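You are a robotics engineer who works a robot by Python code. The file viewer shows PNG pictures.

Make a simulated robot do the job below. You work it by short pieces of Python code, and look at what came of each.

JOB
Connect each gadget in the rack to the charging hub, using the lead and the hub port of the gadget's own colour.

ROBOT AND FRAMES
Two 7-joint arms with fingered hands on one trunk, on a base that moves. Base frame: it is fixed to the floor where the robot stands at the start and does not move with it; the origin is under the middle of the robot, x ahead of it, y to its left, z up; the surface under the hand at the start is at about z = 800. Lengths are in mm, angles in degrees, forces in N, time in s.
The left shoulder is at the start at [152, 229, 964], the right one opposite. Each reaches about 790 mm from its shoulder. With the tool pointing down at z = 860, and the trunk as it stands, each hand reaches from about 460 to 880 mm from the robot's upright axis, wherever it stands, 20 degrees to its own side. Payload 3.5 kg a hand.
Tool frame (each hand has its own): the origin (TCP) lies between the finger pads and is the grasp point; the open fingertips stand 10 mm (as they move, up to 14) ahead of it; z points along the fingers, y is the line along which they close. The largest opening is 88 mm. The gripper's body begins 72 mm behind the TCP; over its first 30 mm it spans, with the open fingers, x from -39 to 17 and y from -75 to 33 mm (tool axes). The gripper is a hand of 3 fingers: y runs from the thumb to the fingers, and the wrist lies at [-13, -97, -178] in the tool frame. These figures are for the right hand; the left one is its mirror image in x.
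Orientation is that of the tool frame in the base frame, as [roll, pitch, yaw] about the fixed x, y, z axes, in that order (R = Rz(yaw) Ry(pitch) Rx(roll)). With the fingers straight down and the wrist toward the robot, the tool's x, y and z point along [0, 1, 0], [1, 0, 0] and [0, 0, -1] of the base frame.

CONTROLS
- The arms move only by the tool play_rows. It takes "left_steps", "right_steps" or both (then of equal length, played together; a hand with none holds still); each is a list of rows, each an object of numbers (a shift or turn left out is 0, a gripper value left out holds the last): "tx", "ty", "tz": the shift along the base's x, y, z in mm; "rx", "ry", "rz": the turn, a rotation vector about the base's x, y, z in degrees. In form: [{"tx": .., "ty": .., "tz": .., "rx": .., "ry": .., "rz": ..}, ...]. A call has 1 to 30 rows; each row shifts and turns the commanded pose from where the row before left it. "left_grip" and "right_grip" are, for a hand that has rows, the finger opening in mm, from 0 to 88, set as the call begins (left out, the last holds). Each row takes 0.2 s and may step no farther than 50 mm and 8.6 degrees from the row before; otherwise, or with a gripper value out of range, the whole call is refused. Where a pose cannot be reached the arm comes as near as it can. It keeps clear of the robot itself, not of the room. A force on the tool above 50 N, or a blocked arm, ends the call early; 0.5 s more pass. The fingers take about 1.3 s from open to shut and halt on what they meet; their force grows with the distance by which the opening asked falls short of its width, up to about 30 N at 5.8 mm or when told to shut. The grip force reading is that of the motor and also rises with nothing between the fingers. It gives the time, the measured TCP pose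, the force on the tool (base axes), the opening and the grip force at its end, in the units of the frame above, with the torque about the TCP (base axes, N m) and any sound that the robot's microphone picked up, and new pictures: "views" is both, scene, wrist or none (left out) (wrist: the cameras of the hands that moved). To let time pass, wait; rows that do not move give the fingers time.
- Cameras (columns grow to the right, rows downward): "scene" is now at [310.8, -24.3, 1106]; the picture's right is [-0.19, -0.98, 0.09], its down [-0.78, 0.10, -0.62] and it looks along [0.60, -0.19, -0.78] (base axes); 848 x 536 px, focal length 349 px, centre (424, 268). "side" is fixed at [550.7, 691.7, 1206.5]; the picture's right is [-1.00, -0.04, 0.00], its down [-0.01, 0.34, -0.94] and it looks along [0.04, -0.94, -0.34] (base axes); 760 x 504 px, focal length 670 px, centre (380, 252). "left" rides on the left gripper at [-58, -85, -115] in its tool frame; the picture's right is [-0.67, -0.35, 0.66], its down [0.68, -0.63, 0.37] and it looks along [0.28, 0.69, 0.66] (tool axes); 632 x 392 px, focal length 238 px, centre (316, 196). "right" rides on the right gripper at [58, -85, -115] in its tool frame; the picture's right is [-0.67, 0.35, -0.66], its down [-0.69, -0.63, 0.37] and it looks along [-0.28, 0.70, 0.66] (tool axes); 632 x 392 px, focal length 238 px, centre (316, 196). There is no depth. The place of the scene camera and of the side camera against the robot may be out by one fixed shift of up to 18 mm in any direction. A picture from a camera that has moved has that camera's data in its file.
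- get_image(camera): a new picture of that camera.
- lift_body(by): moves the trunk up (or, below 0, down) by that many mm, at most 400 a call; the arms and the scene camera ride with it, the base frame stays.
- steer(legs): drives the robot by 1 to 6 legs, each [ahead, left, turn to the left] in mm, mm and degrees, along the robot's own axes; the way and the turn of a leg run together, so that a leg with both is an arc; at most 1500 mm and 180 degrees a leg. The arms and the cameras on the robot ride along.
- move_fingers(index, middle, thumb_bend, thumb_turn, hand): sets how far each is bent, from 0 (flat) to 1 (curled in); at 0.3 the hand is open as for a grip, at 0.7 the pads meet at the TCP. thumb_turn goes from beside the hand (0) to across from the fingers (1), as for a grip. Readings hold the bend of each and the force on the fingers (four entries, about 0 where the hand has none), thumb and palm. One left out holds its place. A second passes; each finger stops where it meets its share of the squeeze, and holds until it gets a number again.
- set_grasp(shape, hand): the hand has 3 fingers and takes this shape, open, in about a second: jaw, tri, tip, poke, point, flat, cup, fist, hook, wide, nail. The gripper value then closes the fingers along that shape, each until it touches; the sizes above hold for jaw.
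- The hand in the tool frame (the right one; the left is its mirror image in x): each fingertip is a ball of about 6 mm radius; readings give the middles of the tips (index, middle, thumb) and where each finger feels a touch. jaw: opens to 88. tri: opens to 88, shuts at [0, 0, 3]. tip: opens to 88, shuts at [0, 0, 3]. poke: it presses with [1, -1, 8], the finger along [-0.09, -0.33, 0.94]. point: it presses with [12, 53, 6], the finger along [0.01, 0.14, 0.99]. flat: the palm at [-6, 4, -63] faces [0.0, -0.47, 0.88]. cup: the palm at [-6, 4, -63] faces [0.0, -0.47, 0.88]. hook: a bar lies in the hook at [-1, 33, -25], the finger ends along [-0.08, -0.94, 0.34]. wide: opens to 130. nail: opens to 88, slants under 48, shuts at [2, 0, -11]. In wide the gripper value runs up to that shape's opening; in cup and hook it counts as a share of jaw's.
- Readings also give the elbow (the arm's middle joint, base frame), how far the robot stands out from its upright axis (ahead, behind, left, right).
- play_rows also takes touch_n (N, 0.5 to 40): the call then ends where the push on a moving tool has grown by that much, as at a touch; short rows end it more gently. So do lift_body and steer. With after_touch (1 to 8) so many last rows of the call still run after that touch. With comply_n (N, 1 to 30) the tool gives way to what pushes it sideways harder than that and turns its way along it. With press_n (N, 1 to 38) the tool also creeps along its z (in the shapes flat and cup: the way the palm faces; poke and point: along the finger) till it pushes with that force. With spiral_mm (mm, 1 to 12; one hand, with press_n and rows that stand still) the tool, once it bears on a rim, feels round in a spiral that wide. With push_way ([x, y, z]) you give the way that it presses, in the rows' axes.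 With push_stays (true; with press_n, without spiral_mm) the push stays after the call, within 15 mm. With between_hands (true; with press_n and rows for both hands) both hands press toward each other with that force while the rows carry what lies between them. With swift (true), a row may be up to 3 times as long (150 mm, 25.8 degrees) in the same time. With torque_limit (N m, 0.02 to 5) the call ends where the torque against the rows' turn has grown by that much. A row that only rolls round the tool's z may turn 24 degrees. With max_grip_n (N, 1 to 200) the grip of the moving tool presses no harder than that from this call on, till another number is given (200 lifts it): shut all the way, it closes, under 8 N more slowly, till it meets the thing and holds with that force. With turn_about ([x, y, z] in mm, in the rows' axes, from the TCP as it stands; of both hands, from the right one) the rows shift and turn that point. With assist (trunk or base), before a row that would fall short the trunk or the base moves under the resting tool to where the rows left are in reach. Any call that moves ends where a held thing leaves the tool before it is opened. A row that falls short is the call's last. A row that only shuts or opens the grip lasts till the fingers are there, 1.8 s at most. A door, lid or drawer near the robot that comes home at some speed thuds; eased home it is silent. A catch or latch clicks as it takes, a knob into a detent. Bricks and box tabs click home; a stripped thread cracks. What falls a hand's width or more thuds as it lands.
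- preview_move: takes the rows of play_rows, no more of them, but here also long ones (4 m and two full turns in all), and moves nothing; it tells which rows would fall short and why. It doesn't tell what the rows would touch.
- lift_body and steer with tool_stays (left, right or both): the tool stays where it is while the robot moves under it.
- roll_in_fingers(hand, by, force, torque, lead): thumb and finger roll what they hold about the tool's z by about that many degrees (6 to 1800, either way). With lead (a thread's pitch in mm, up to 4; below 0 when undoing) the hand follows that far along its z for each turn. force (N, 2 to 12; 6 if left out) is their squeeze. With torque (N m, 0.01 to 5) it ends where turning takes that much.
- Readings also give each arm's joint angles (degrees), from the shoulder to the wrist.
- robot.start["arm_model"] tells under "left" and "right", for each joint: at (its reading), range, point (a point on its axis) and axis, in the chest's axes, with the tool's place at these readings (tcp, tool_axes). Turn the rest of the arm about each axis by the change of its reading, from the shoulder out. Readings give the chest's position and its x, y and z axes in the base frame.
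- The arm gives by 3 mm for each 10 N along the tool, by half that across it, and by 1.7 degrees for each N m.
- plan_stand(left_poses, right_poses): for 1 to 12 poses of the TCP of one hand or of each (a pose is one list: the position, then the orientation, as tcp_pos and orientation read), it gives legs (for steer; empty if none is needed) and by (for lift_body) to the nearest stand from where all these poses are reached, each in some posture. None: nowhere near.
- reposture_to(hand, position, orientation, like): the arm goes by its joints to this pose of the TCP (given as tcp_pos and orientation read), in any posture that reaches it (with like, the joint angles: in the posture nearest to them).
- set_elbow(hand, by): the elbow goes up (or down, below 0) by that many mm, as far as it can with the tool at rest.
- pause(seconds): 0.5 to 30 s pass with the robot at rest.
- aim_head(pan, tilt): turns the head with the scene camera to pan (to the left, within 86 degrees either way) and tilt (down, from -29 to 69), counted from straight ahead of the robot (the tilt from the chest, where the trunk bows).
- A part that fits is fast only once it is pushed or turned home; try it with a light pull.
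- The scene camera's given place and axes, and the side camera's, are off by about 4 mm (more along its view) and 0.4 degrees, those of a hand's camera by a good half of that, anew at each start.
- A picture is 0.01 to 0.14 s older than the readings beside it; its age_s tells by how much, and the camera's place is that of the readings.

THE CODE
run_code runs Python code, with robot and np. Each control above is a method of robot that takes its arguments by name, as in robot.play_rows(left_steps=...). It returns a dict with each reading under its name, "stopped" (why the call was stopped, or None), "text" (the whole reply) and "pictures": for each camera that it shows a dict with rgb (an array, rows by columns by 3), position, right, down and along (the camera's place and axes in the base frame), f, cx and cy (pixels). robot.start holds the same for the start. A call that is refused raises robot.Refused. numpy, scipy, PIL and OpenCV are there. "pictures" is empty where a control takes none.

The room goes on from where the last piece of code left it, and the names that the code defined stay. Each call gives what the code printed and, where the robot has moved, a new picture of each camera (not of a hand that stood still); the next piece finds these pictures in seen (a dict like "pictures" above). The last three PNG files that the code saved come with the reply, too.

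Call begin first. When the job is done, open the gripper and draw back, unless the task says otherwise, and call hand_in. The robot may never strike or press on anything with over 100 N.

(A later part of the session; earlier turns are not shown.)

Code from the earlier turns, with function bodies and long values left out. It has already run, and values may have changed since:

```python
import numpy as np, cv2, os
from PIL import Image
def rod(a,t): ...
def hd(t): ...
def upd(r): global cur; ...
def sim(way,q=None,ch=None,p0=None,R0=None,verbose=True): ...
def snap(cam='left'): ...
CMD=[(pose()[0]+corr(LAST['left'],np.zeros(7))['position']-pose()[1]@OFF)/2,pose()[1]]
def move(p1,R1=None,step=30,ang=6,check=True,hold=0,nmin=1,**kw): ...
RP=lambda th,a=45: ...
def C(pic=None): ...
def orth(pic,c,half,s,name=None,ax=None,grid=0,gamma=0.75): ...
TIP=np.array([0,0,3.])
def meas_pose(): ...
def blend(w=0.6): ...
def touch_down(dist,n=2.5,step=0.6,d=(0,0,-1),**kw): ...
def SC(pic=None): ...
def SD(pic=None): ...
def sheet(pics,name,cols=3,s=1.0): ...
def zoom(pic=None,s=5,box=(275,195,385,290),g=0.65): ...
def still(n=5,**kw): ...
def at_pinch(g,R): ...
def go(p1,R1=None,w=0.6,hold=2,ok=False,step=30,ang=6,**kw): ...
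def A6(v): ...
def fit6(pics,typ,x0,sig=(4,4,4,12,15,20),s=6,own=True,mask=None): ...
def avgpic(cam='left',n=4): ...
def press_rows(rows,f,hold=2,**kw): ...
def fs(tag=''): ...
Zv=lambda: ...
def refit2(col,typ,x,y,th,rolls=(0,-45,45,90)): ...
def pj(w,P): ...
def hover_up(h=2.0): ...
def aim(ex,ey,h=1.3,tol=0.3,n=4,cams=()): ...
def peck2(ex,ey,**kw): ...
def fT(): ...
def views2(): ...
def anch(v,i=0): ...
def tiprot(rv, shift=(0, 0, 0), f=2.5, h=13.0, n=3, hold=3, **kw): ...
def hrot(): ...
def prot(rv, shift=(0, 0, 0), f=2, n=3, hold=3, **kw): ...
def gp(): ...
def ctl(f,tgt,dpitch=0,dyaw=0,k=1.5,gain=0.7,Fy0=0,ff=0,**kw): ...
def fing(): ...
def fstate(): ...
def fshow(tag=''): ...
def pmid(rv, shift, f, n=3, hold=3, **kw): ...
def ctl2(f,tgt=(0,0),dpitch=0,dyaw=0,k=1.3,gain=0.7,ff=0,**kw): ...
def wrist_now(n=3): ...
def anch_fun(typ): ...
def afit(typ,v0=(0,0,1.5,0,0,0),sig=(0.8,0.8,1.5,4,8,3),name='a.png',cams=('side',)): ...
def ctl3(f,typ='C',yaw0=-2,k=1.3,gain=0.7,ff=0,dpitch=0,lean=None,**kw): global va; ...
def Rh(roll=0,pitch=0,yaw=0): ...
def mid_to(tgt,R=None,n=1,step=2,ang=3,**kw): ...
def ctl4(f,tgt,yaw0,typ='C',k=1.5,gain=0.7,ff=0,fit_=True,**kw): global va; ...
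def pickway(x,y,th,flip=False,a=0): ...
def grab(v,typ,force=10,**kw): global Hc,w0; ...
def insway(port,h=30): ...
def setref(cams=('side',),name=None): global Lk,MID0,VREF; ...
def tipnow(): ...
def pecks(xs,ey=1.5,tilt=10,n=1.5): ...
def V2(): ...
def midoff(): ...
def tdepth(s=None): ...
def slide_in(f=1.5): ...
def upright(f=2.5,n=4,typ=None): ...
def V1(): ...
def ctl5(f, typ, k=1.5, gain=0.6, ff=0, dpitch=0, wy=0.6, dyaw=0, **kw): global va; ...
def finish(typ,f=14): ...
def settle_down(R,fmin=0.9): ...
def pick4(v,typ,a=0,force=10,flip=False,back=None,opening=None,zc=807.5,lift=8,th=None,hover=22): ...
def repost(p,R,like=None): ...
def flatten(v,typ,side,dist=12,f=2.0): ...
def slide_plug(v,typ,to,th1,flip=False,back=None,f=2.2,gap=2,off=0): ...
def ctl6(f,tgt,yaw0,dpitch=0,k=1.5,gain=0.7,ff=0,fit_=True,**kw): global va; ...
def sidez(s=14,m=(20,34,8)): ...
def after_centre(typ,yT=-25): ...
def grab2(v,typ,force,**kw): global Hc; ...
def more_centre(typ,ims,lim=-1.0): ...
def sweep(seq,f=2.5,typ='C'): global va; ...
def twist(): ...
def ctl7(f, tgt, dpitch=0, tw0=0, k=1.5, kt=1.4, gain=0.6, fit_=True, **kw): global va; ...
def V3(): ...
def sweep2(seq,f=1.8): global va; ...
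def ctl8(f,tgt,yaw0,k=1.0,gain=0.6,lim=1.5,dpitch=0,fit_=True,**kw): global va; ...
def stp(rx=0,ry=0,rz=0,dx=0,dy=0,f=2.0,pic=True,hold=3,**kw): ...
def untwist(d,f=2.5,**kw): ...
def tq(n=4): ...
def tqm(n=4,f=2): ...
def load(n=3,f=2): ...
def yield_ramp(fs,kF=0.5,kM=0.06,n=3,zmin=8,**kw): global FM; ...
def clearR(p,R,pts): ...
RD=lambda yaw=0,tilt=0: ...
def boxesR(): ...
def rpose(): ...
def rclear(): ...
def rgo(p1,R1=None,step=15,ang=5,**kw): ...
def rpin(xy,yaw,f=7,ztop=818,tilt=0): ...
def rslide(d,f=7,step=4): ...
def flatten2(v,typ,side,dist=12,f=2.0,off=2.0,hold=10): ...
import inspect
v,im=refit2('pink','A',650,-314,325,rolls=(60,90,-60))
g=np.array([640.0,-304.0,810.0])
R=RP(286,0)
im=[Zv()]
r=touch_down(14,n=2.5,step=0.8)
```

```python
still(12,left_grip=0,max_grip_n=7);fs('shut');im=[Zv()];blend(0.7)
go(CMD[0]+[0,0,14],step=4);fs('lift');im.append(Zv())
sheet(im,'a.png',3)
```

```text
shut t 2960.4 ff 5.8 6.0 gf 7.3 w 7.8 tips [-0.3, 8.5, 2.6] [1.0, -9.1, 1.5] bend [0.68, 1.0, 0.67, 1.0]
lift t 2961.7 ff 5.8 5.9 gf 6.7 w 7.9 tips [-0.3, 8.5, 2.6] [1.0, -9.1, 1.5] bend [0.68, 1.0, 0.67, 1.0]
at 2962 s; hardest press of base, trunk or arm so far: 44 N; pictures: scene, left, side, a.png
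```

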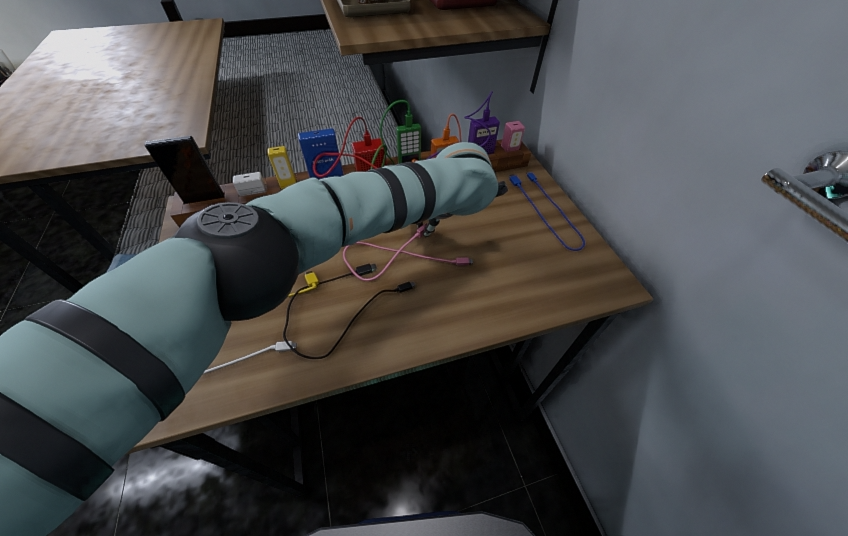

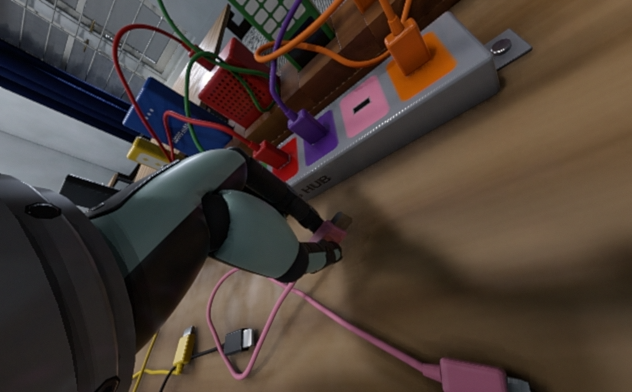

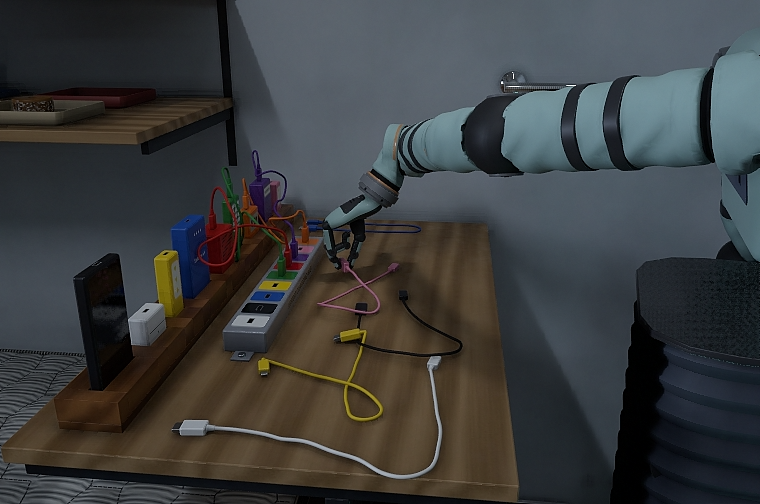

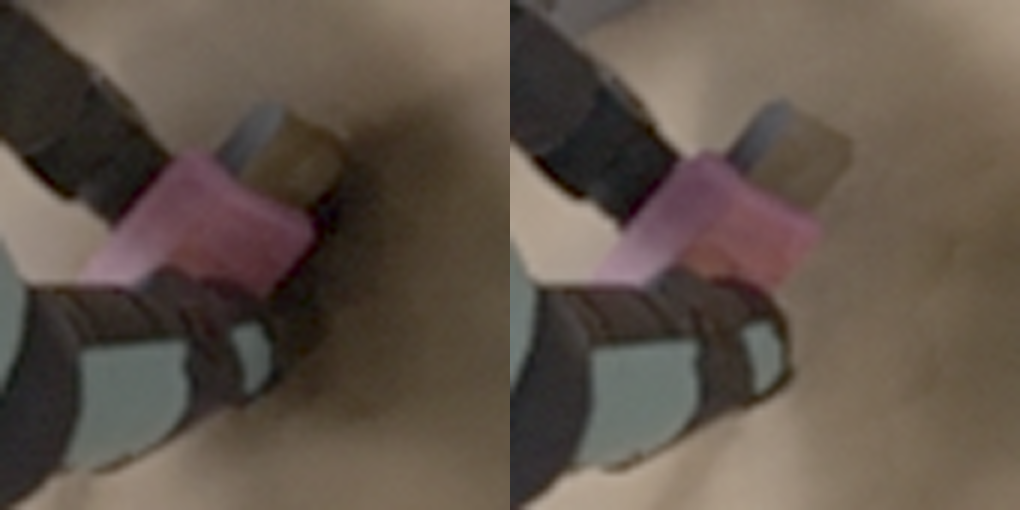

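```python
ims=[]
for p,th in (([650,-260,880],270),([660,-170,910],235),([660,-80,920],195)):
    go(*at_pinch(p,RP(th,0)),step=15,ang=5);fs();ims.append(zoom(snap('side'),2,(200,170,560,440),0.7))
sheet(ims,'a.png',2)
```

```text
t 2963.3 ff 5.7 5.6 gf 6.8 w 8.9 tips [-0.8, 7.5, 3.1] [-1.2, -8.7, 2.2] bend [0.68, 1.0, 0.67, 1.0]
 t 2965.9 ff 5.4 5.4 gf 6.6 w 7.4 tips [-0.8, 7.5, 3.1] [-1.2, -8.7, 2.2] bend [0.68, 1.0, 0.67, 1.0]
 t 2968.2 ff 5.2 5.4 gf 7.2 w 7.4 tips [-0.8, 7.5, 3.1] [-1.2, -8.7, 2.2] bend [0.68, 1.0, 0.67, 1.0]
at 2968 s; hardest press of base, trunk or arm so far: 44 N; pictures: scene, left, side, a.png
```

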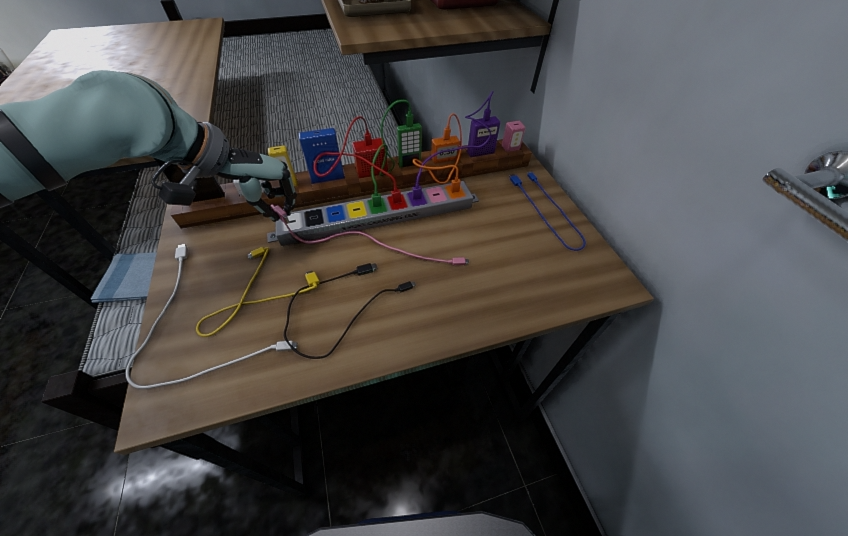

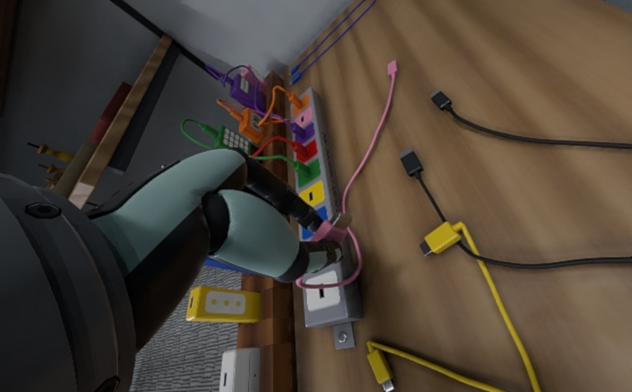

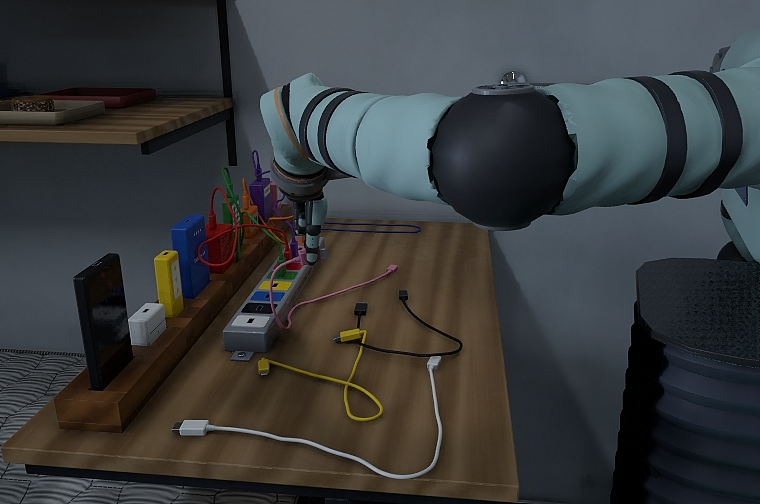

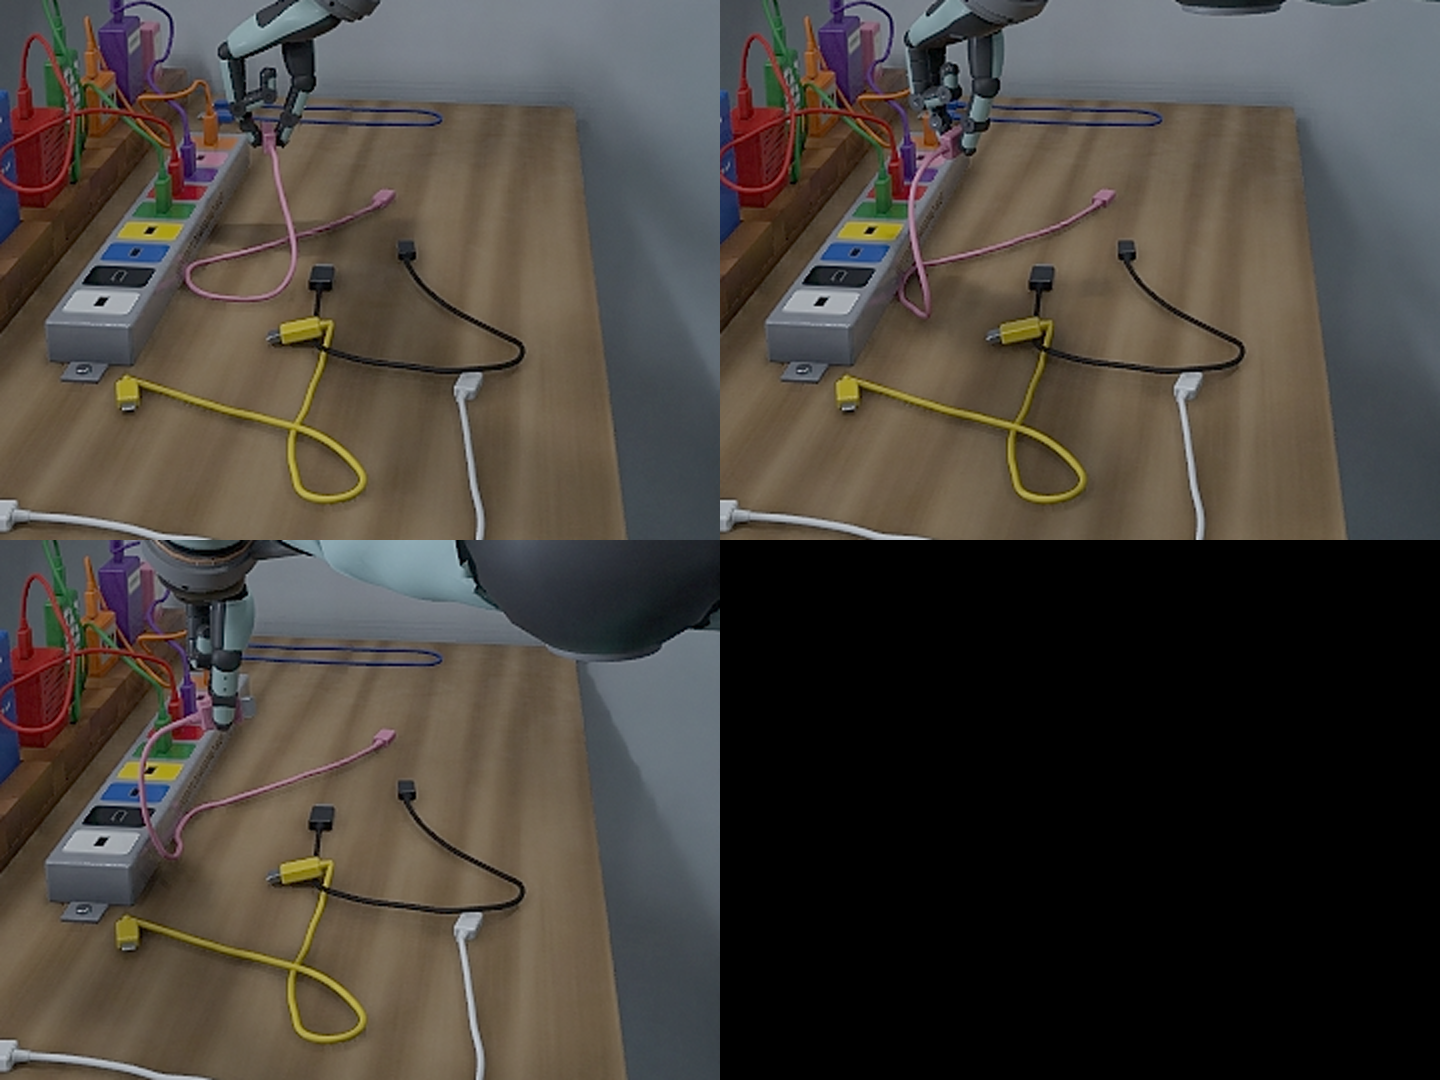

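```python
for (x,y),th in (((650,65),175),((650,65),165),((640,75),185),((560,-20),180),((545,-140),190)):
    for roll in (-40,-48):
        Rr=rod(hd(th),np.radians(roll))@RP(th,0)
        way=[at_pinch([x,y,880],RP(th,0)),at_pinch([x,y,830],Rr),at_pinch([x,y,812],Rr),at_pinch(np.array([x,y,812])+hd(th+90)*22,Rr)]
        s=sim(way,verbose=False);print(x,y,th,roll,s[1:],np.round(s[0]).astype(int) if np.ndim(s[0])==1 else '')
```

```text
650 65 175 -40 (np.float64(0.02627495038589843), (-3.5, 'table', 'h12')) [ 80  55 -79  81 113 -92  -8]
650 65 175 -48 (np.float64(0.025556486508638215), (-7.8, 'table', 'h12')) [ 83  51 -83  78 112 -98  -3]
650 65 165 -40 (np.float64(0.024701885289349763), (-3.5, 'table', 'h12')) [ 78  56 -78  84 111 -92 -16]
650 65 165 -48 (np.float64(0.024701885289349763), (-7.8, 'table', 'h12')) [ 81  52 -82  83 109 -98  -9]
640 75 185 -40 (np.float64(0.03397631552557585), (-3.5, 'table', 'h12')) [ 80  57 -80  81 114 -91   0]
640 75 185 -48 (np.float64(0.03540424209160806), (-7.8, 'table', 'h12')) [ 82  52 -84  77 115 -98   5]
560 -20 180 -40 (np.float64(0.04744380724013255), (-3.5, 'table', 'h12')) [ 86  48 -86  94 111 -90  18]
560 -20 180 -48 (np.float64(0.048995491530412445), (-7.8, 'table', 'h12')) [ 89  43 -90  90 115 -97  22]
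545 -140 190 -40 (np.float64(0.02621650415860261), (-3.5, 'table', 'h12')) [ 93  27 -90  73 118 -89  28]
545 -140 190 -48 (np.float64(0.033494503803700816), (-7.8, 'table', 'h12')) [ 95  21 -93  64 125 -97  28]
at 2968 s; hardest press of base, trunk or arm so far: 44 N; pictures: none, as the robot has not moved
```

```python
th=175;Rr=rod(hd(th),np.radians(-42))@RP(th,0)
go(*at_pinch([652,10,885],RP(180,0)),step=15,ang=5);fs()
go(*at_pinch([650,62,850],rod(hd(th),np.radians(-25))@RP(th,0)),step=12,ang=5)
move(*at_pinch([650,62,824],Rr),step=8,ang=4,hold=2,views='wrist');fs();im=[Zv()]
r=touch_down(18,n=1.5,step=0.8);print(r['stopped'],(meas_pose()[0]+Rr@TIP).round(1),cur['left_finger forces']);im.append(Zv())
im.append(zoom(snap('side'),4,(220,320,350,447),0.6))
sheet(im,'a.png',3)
```

```text
t 2970.2 ff 5.4 5.4 gf 6.8 w 7.4 tips [-0.8, 7.5, 3.1] [-0.5, -8.4, 2.4] bend [0.68, 1.0, 0.67, 1.0]
 t 2973.3 ff 5.6 5.6 gf 6.6 w 7.3 tips [-1.0, 9.1, 2.8] [-0.5, -8.0, 1.7] bend [0.67, 1.0, 0.67, 1.0]
stopped in row 19 (left hand): the force on the tool changed by as much as was asked; the commanded pose now lies on the row's line, as far along as the tool got [649.2  59.1 811.7] [7.4, 0.0, 0.0, 0.0, 6.3, 0.1]
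at 2978 s; hardest press of base, trunk or arm so far: 44 N; pictures: scene, left, side, a.png
```

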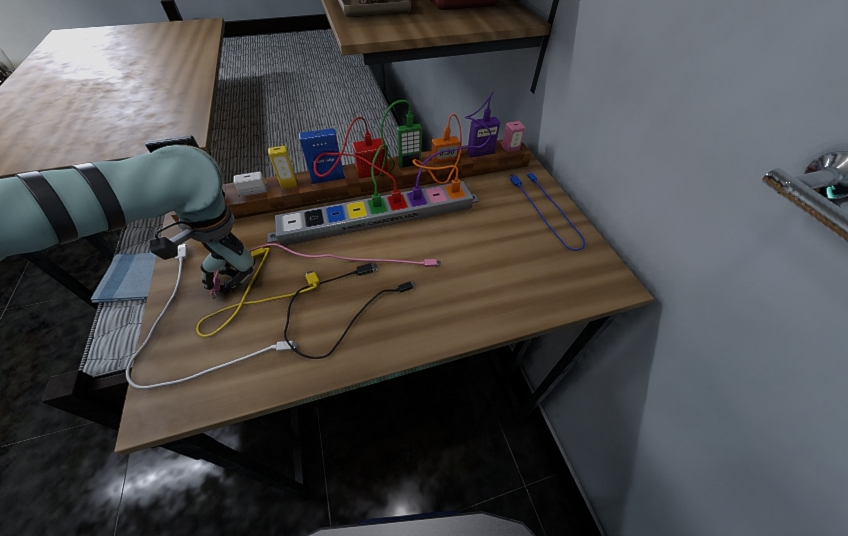

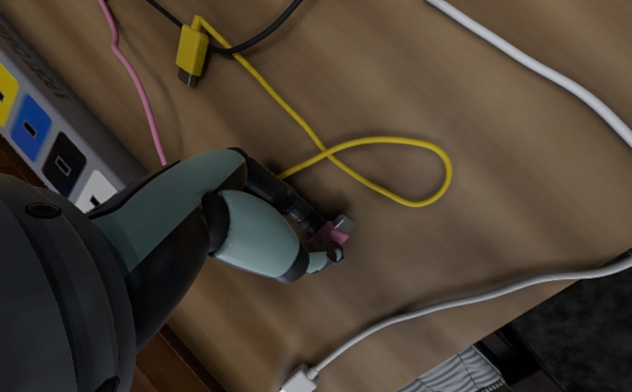

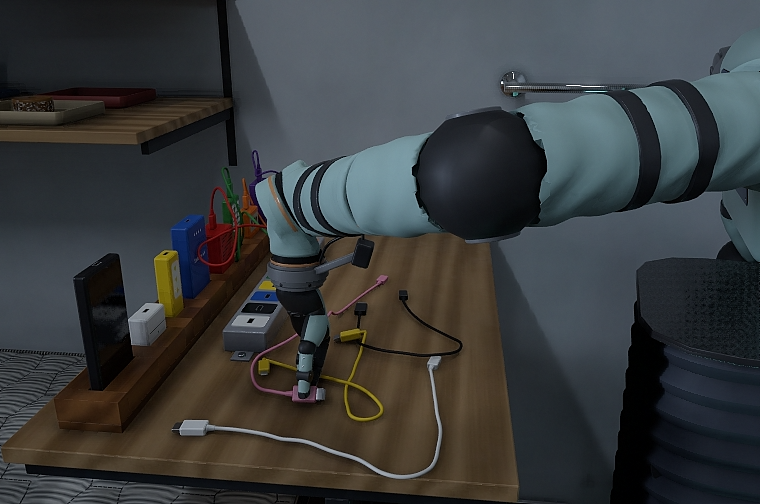

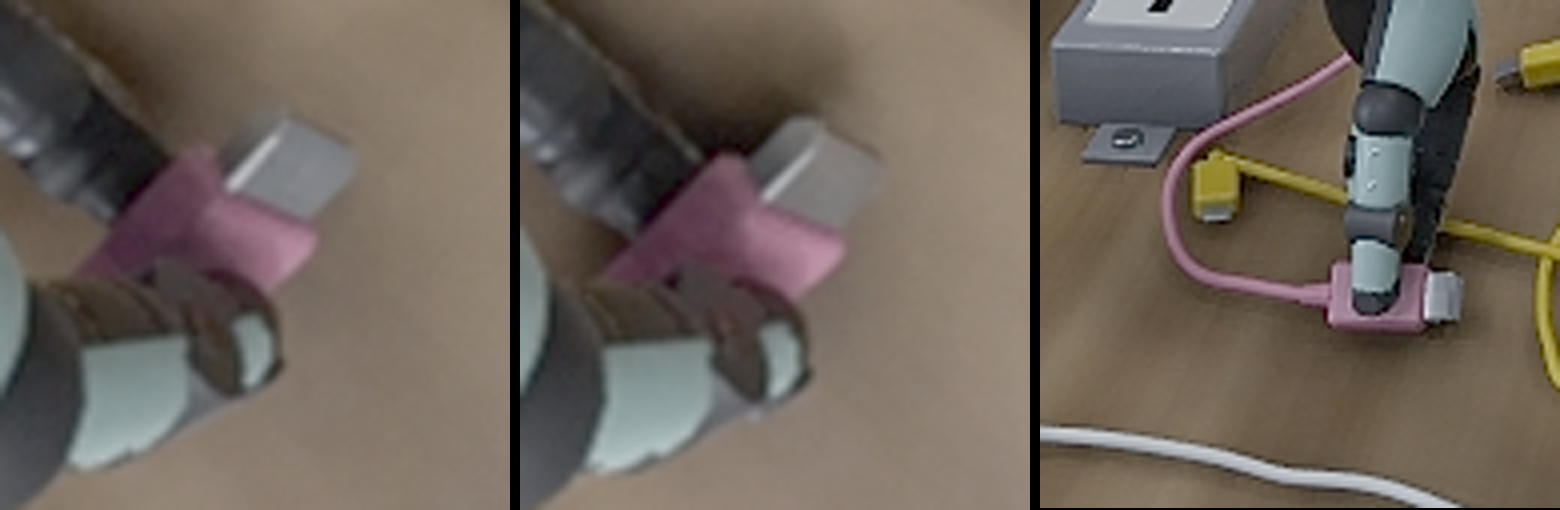

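```python
blend(1.0)
move(CMD[0]+[0,0,3],step=1,hold=3,check=False,left_grip=13,max_grip_n=200,views='wrist');im=[Zv(),zoom(snap('side'),4,(220,320,350,447),0.6)]
move(CMD[0]+hd(th+90)*14+[0,0,1],step=2,hold=2,check=False,views='wrist');im+=[Zv(),zoom(snap('side'),4,(220,320,350,447),0.6)]
move(CMD[0]-Rr[:,2]*25,step=4,hold=2,check=False,views='wrist');im+=[Zv(),zoom(snap('side'),4,(220,320,350,447),0.6)]
sheet(im[::2]+im[1::2],'a.png',3)
```

```text
at 2983 s; hardest press of base, trunk or arm so far: 44 N; pictures: scene, left, side, a.png
```

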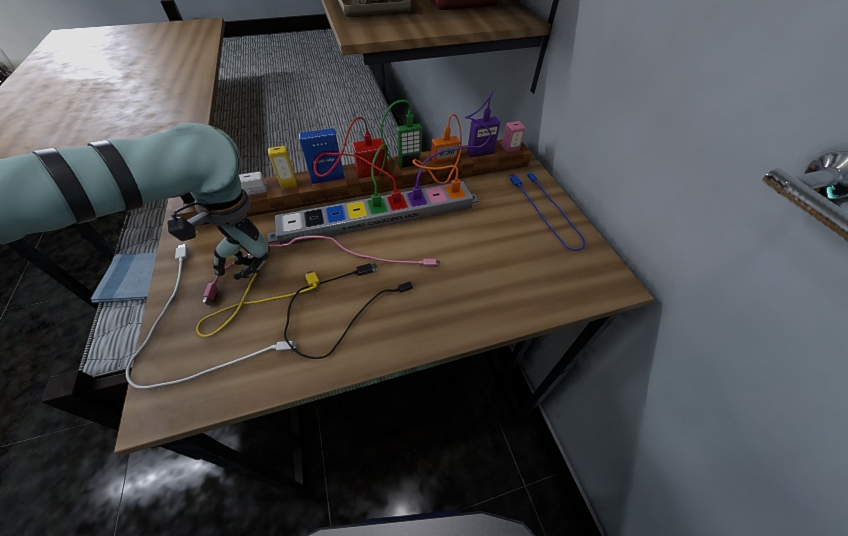

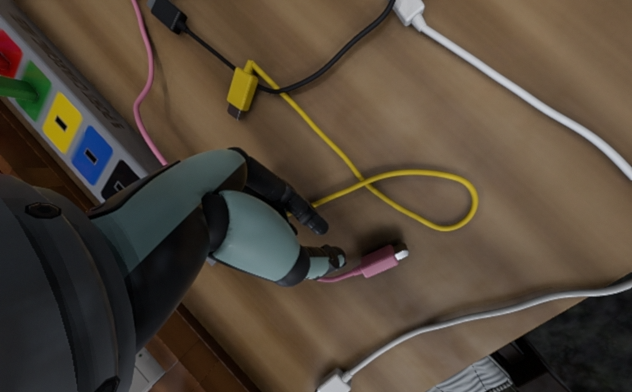

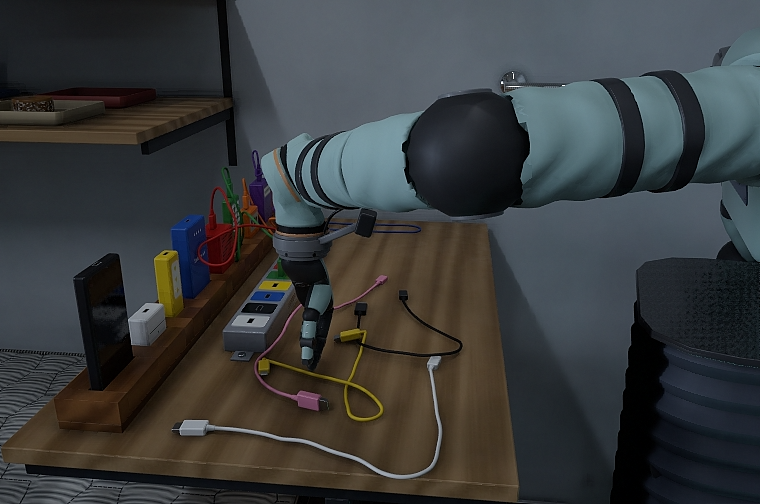

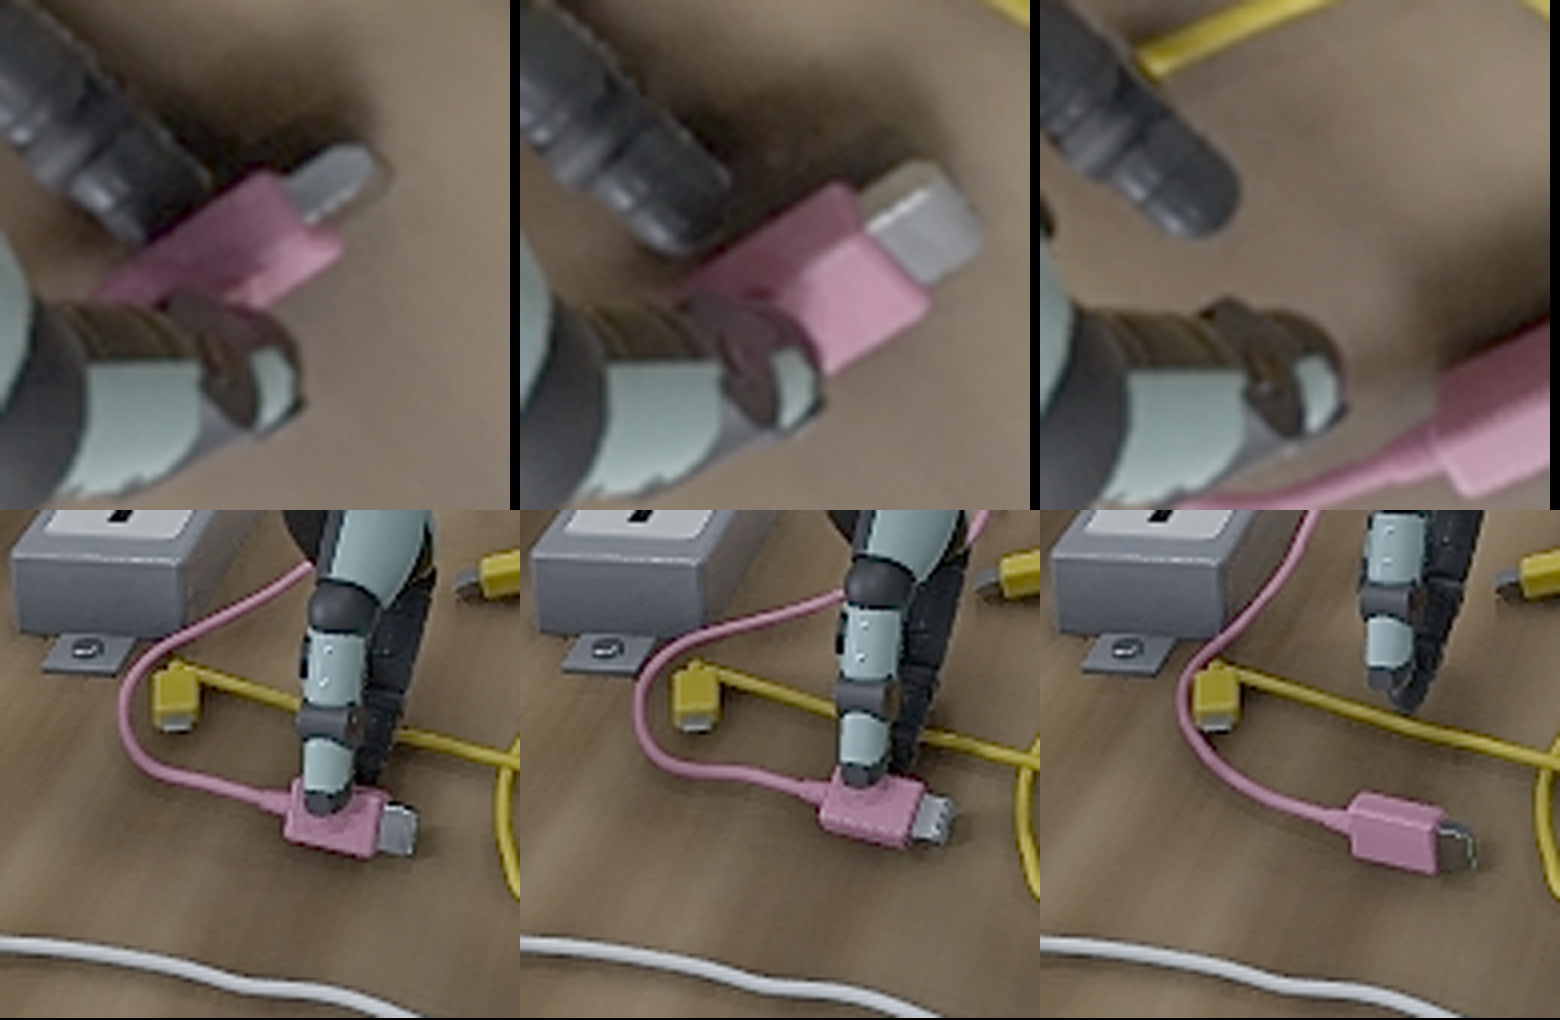

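```python
go(*at_pinch([690,55,856],RP(168,0)),step=12,left_grip=26)
pics=[C(avgpic(n=2)),SD(avgpic('side',2)),SC(avgpic('scene',2))]
for r0 in (70,110):
    v,im=fit6(pics,'A',[636,72,809,160,0,r0],sig=(4,4,3,10,10,15))
    if r0==70: im0=im;v0=v
sheet(im0+im,'a.png',3)
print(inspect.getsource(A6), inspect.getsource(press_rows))
```

```text
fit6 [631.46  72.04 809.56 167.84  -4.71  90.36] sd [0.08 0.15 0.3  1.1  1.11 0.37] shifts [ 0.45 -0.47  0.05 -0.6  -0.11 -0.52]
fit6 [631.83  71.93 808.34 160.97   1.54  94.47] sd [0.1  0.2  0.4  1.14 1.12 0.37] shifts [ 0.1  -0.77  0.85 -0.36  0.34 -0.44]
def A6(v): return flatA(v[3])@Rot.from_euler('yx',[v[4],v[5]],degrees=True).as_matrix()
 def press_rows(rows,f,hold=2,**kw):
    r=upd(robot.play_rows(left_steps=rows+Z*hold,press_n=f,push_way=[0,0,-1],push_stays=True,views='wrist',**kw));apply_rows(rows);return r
at 2986 s; hardest press of base, trunk or arm so far: 44 N; pictures: scene, left, side, a.png
```

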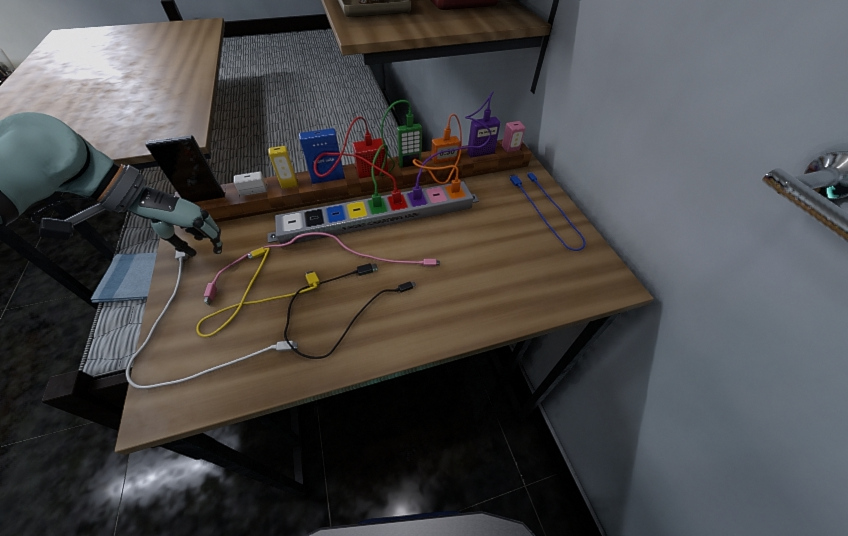

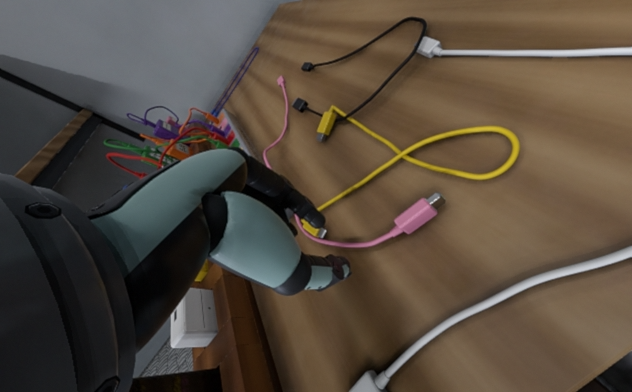

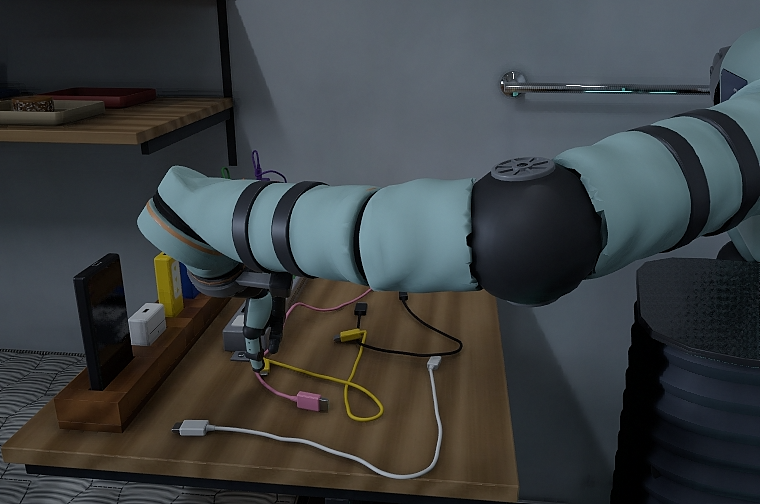

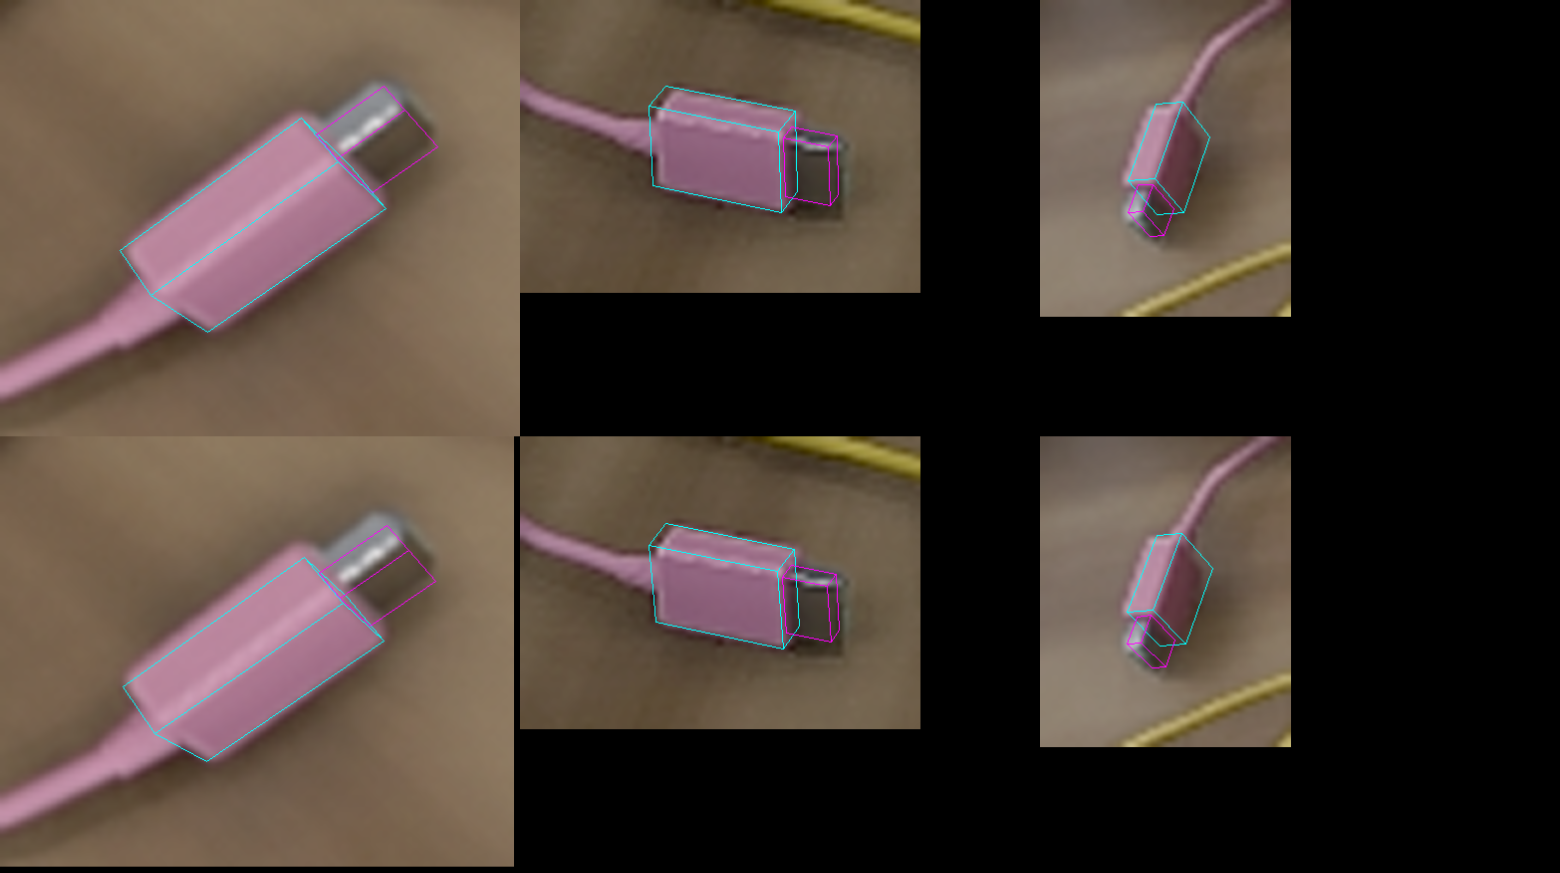

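```python
th=164;c=np.array([631.6,72,0])-hd(th)*12.6;l=hd(th-90);R=RP(254,0)
way=[at_pinch(c-l*12+[0,0,850],R),at_pinch(c-l*12+[0,0,820],R),at_pinch(c+l*14+[0,0,815],R)]
print(sim(way,verbose=False))
go(*way[0],left_grip=3,step=15);still(3)
go(*at_pinch(c-l*12+[0,0,820.0],R),step=6,w=0.5)
S=lambda: zoom(snap('side'),5,(270,360,360,440),0.6)
im=[S()];print(meas_pose()[0]+R@TIP,cur['left_fingertips'])
for k,(d,z) in enumerate(((-3,820),(3,820),(8,819),(12,816.5),(14,814.5))):
    move(*at_pinch(c+l*d+[0,0,z],R),step=1.5,hold=2,check=False,views='wrist');print(d,cur['left_mean force']);im.append(S())
sheet(im,'a.png',3)
```

```text
(array([ 59.48,  79.29, -68.53, 111.43,  59.04, -57.87,  82.06]), np.float64(0.11070663218779576), (21.0, 'table', 'h12'))
[640.37  57.59 821.18] [[-1.1, 8.0, 4.3], [7.0, -2.6, -40.4], [-0.3, -7.9, 2.9]]
-3 [0.05, 0.16, -0.07]
3 [0.34, -0.04, 0.23]
8 [0.11, 0.24, -0.15]
12 [-0.14, -0.58, 0.63]
14 [0.27, -0.79, 3.2]
at 3000 s; hardest press of base, trunk or arm so far: 44 N; pictures: scene, left, side, a.png
```

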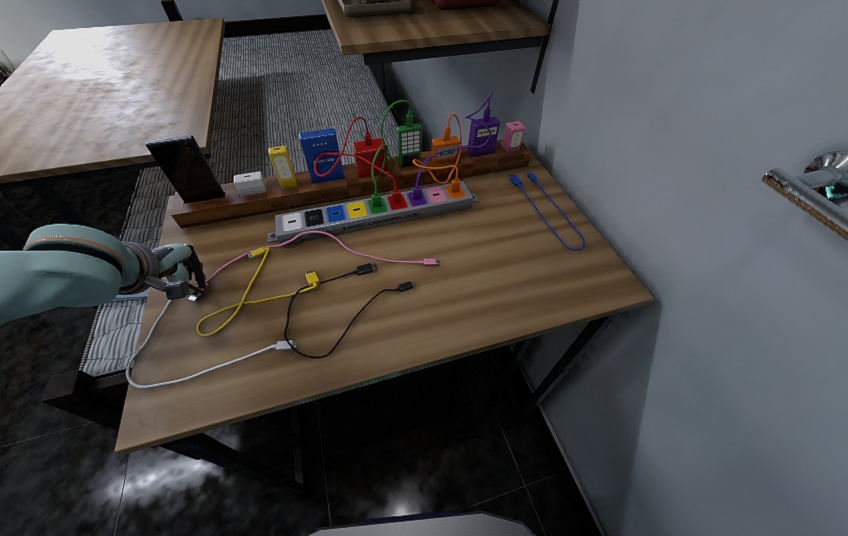

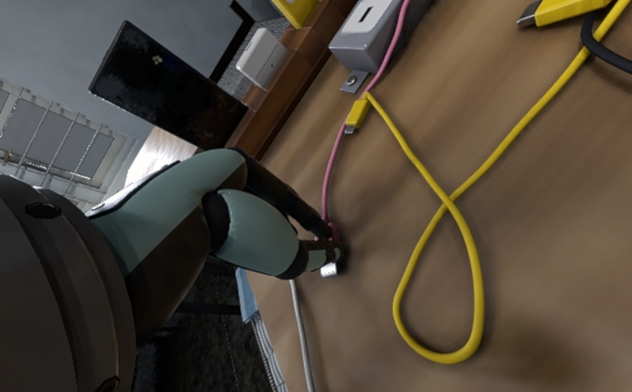

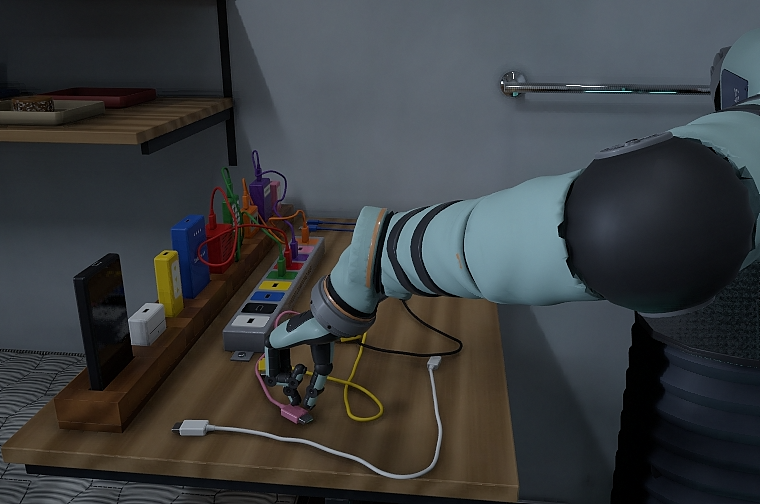

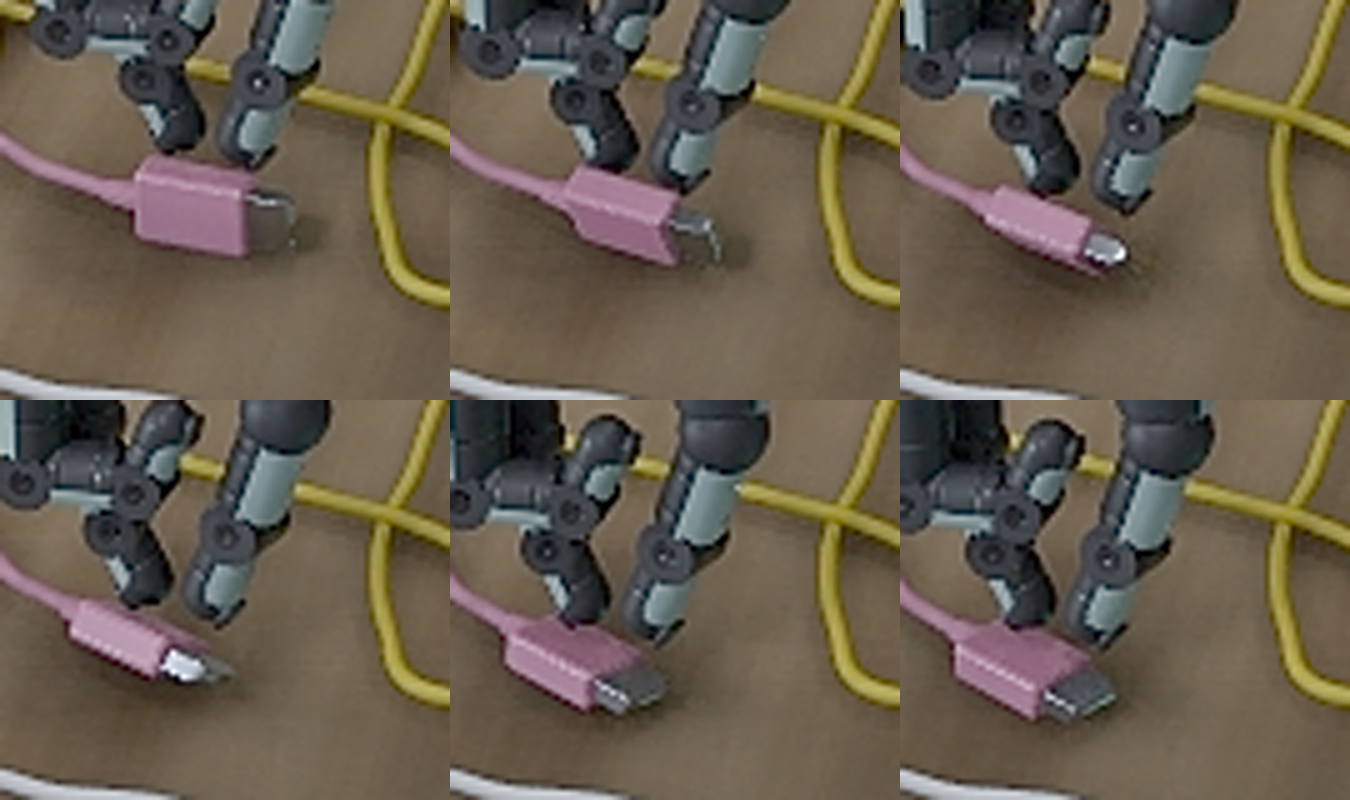

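```python
upd(robot.pause(seconds=12));im=[S()]
for k in range(4):
    move(CMD[0]+[0,0,2.5],step=0.8,hold=2,check=False,views='wrist');im.append(S())
move(CMD[0]+[0,0,15],step=3,hold=3,check=False,views='wrist');im.append(S())
sheet(im,'a.png',3)
```

```text
at 3019 s; hardest press of base, trunk or arm so far: 44 N; pictures: scene, left, side, a.png
```

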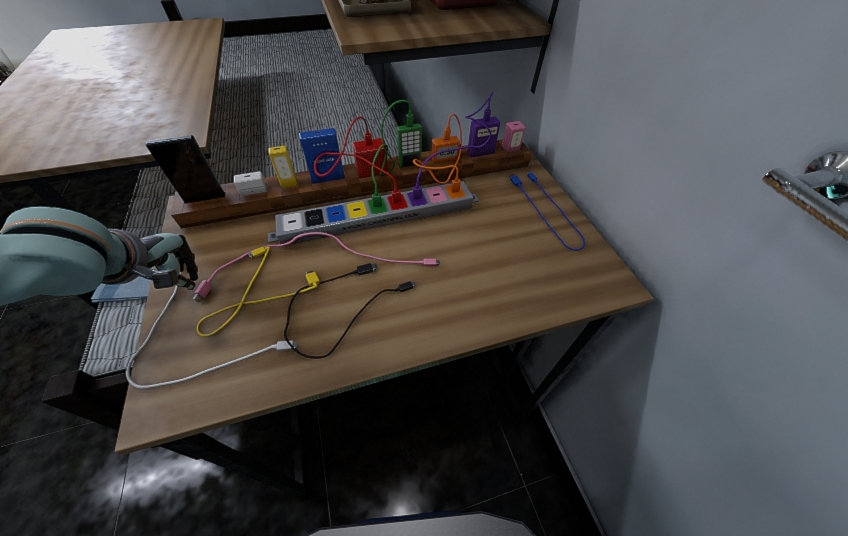

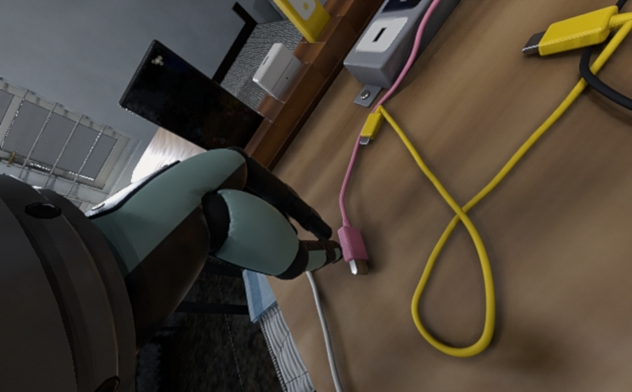

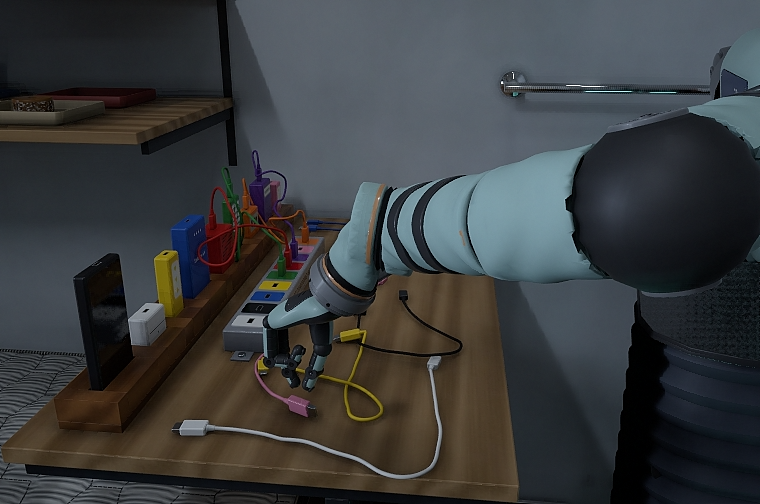

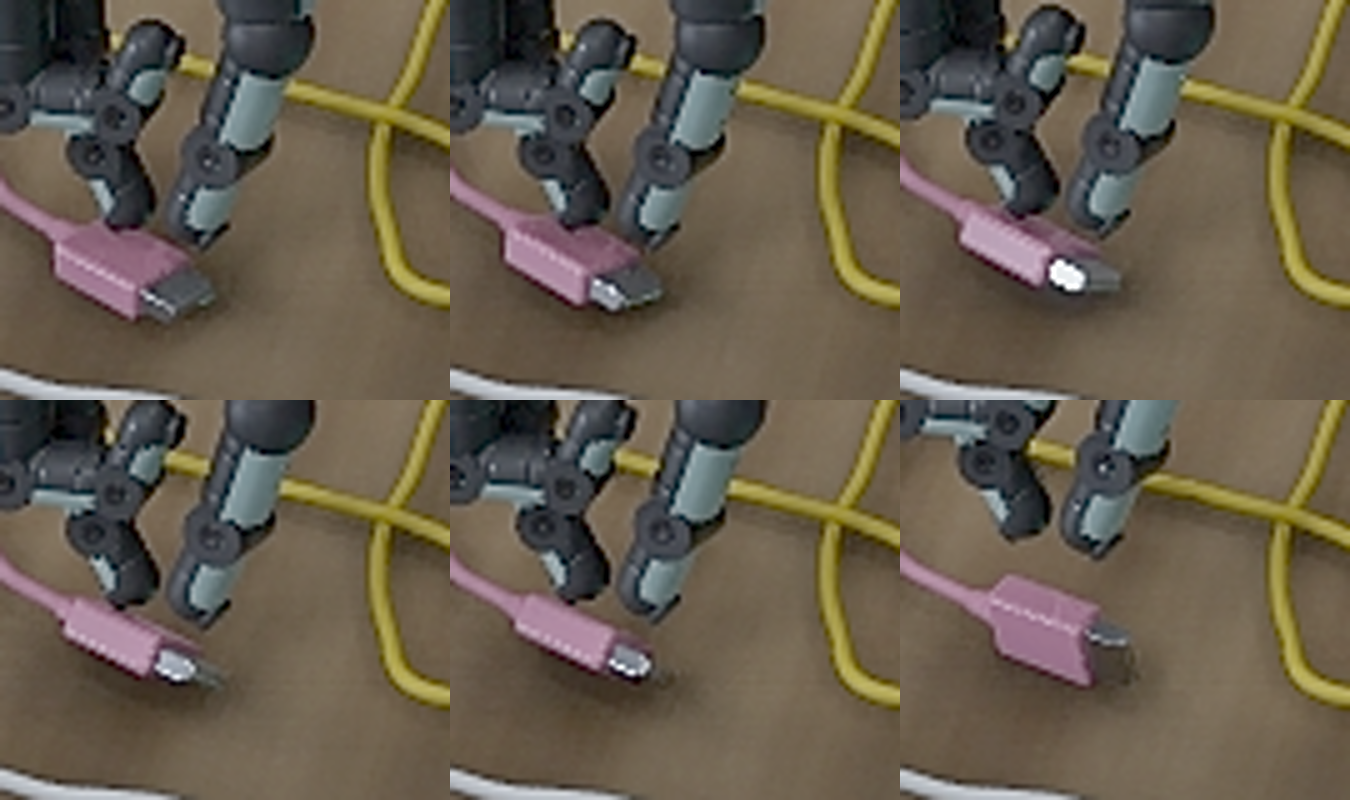

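```python
go(*at_pinch([640,40,900],RP(230,0)),step=20)
a=orth(SC(avgpic('scene',2)),[620,-170,803],(200,330),1.6,grid=50);Image.fromarray(a).save('a.png')
```

```text
at 3020 s; hardest press of base, trunk or arm so far: 44 N; pictures: scene, left, side, a.png
```

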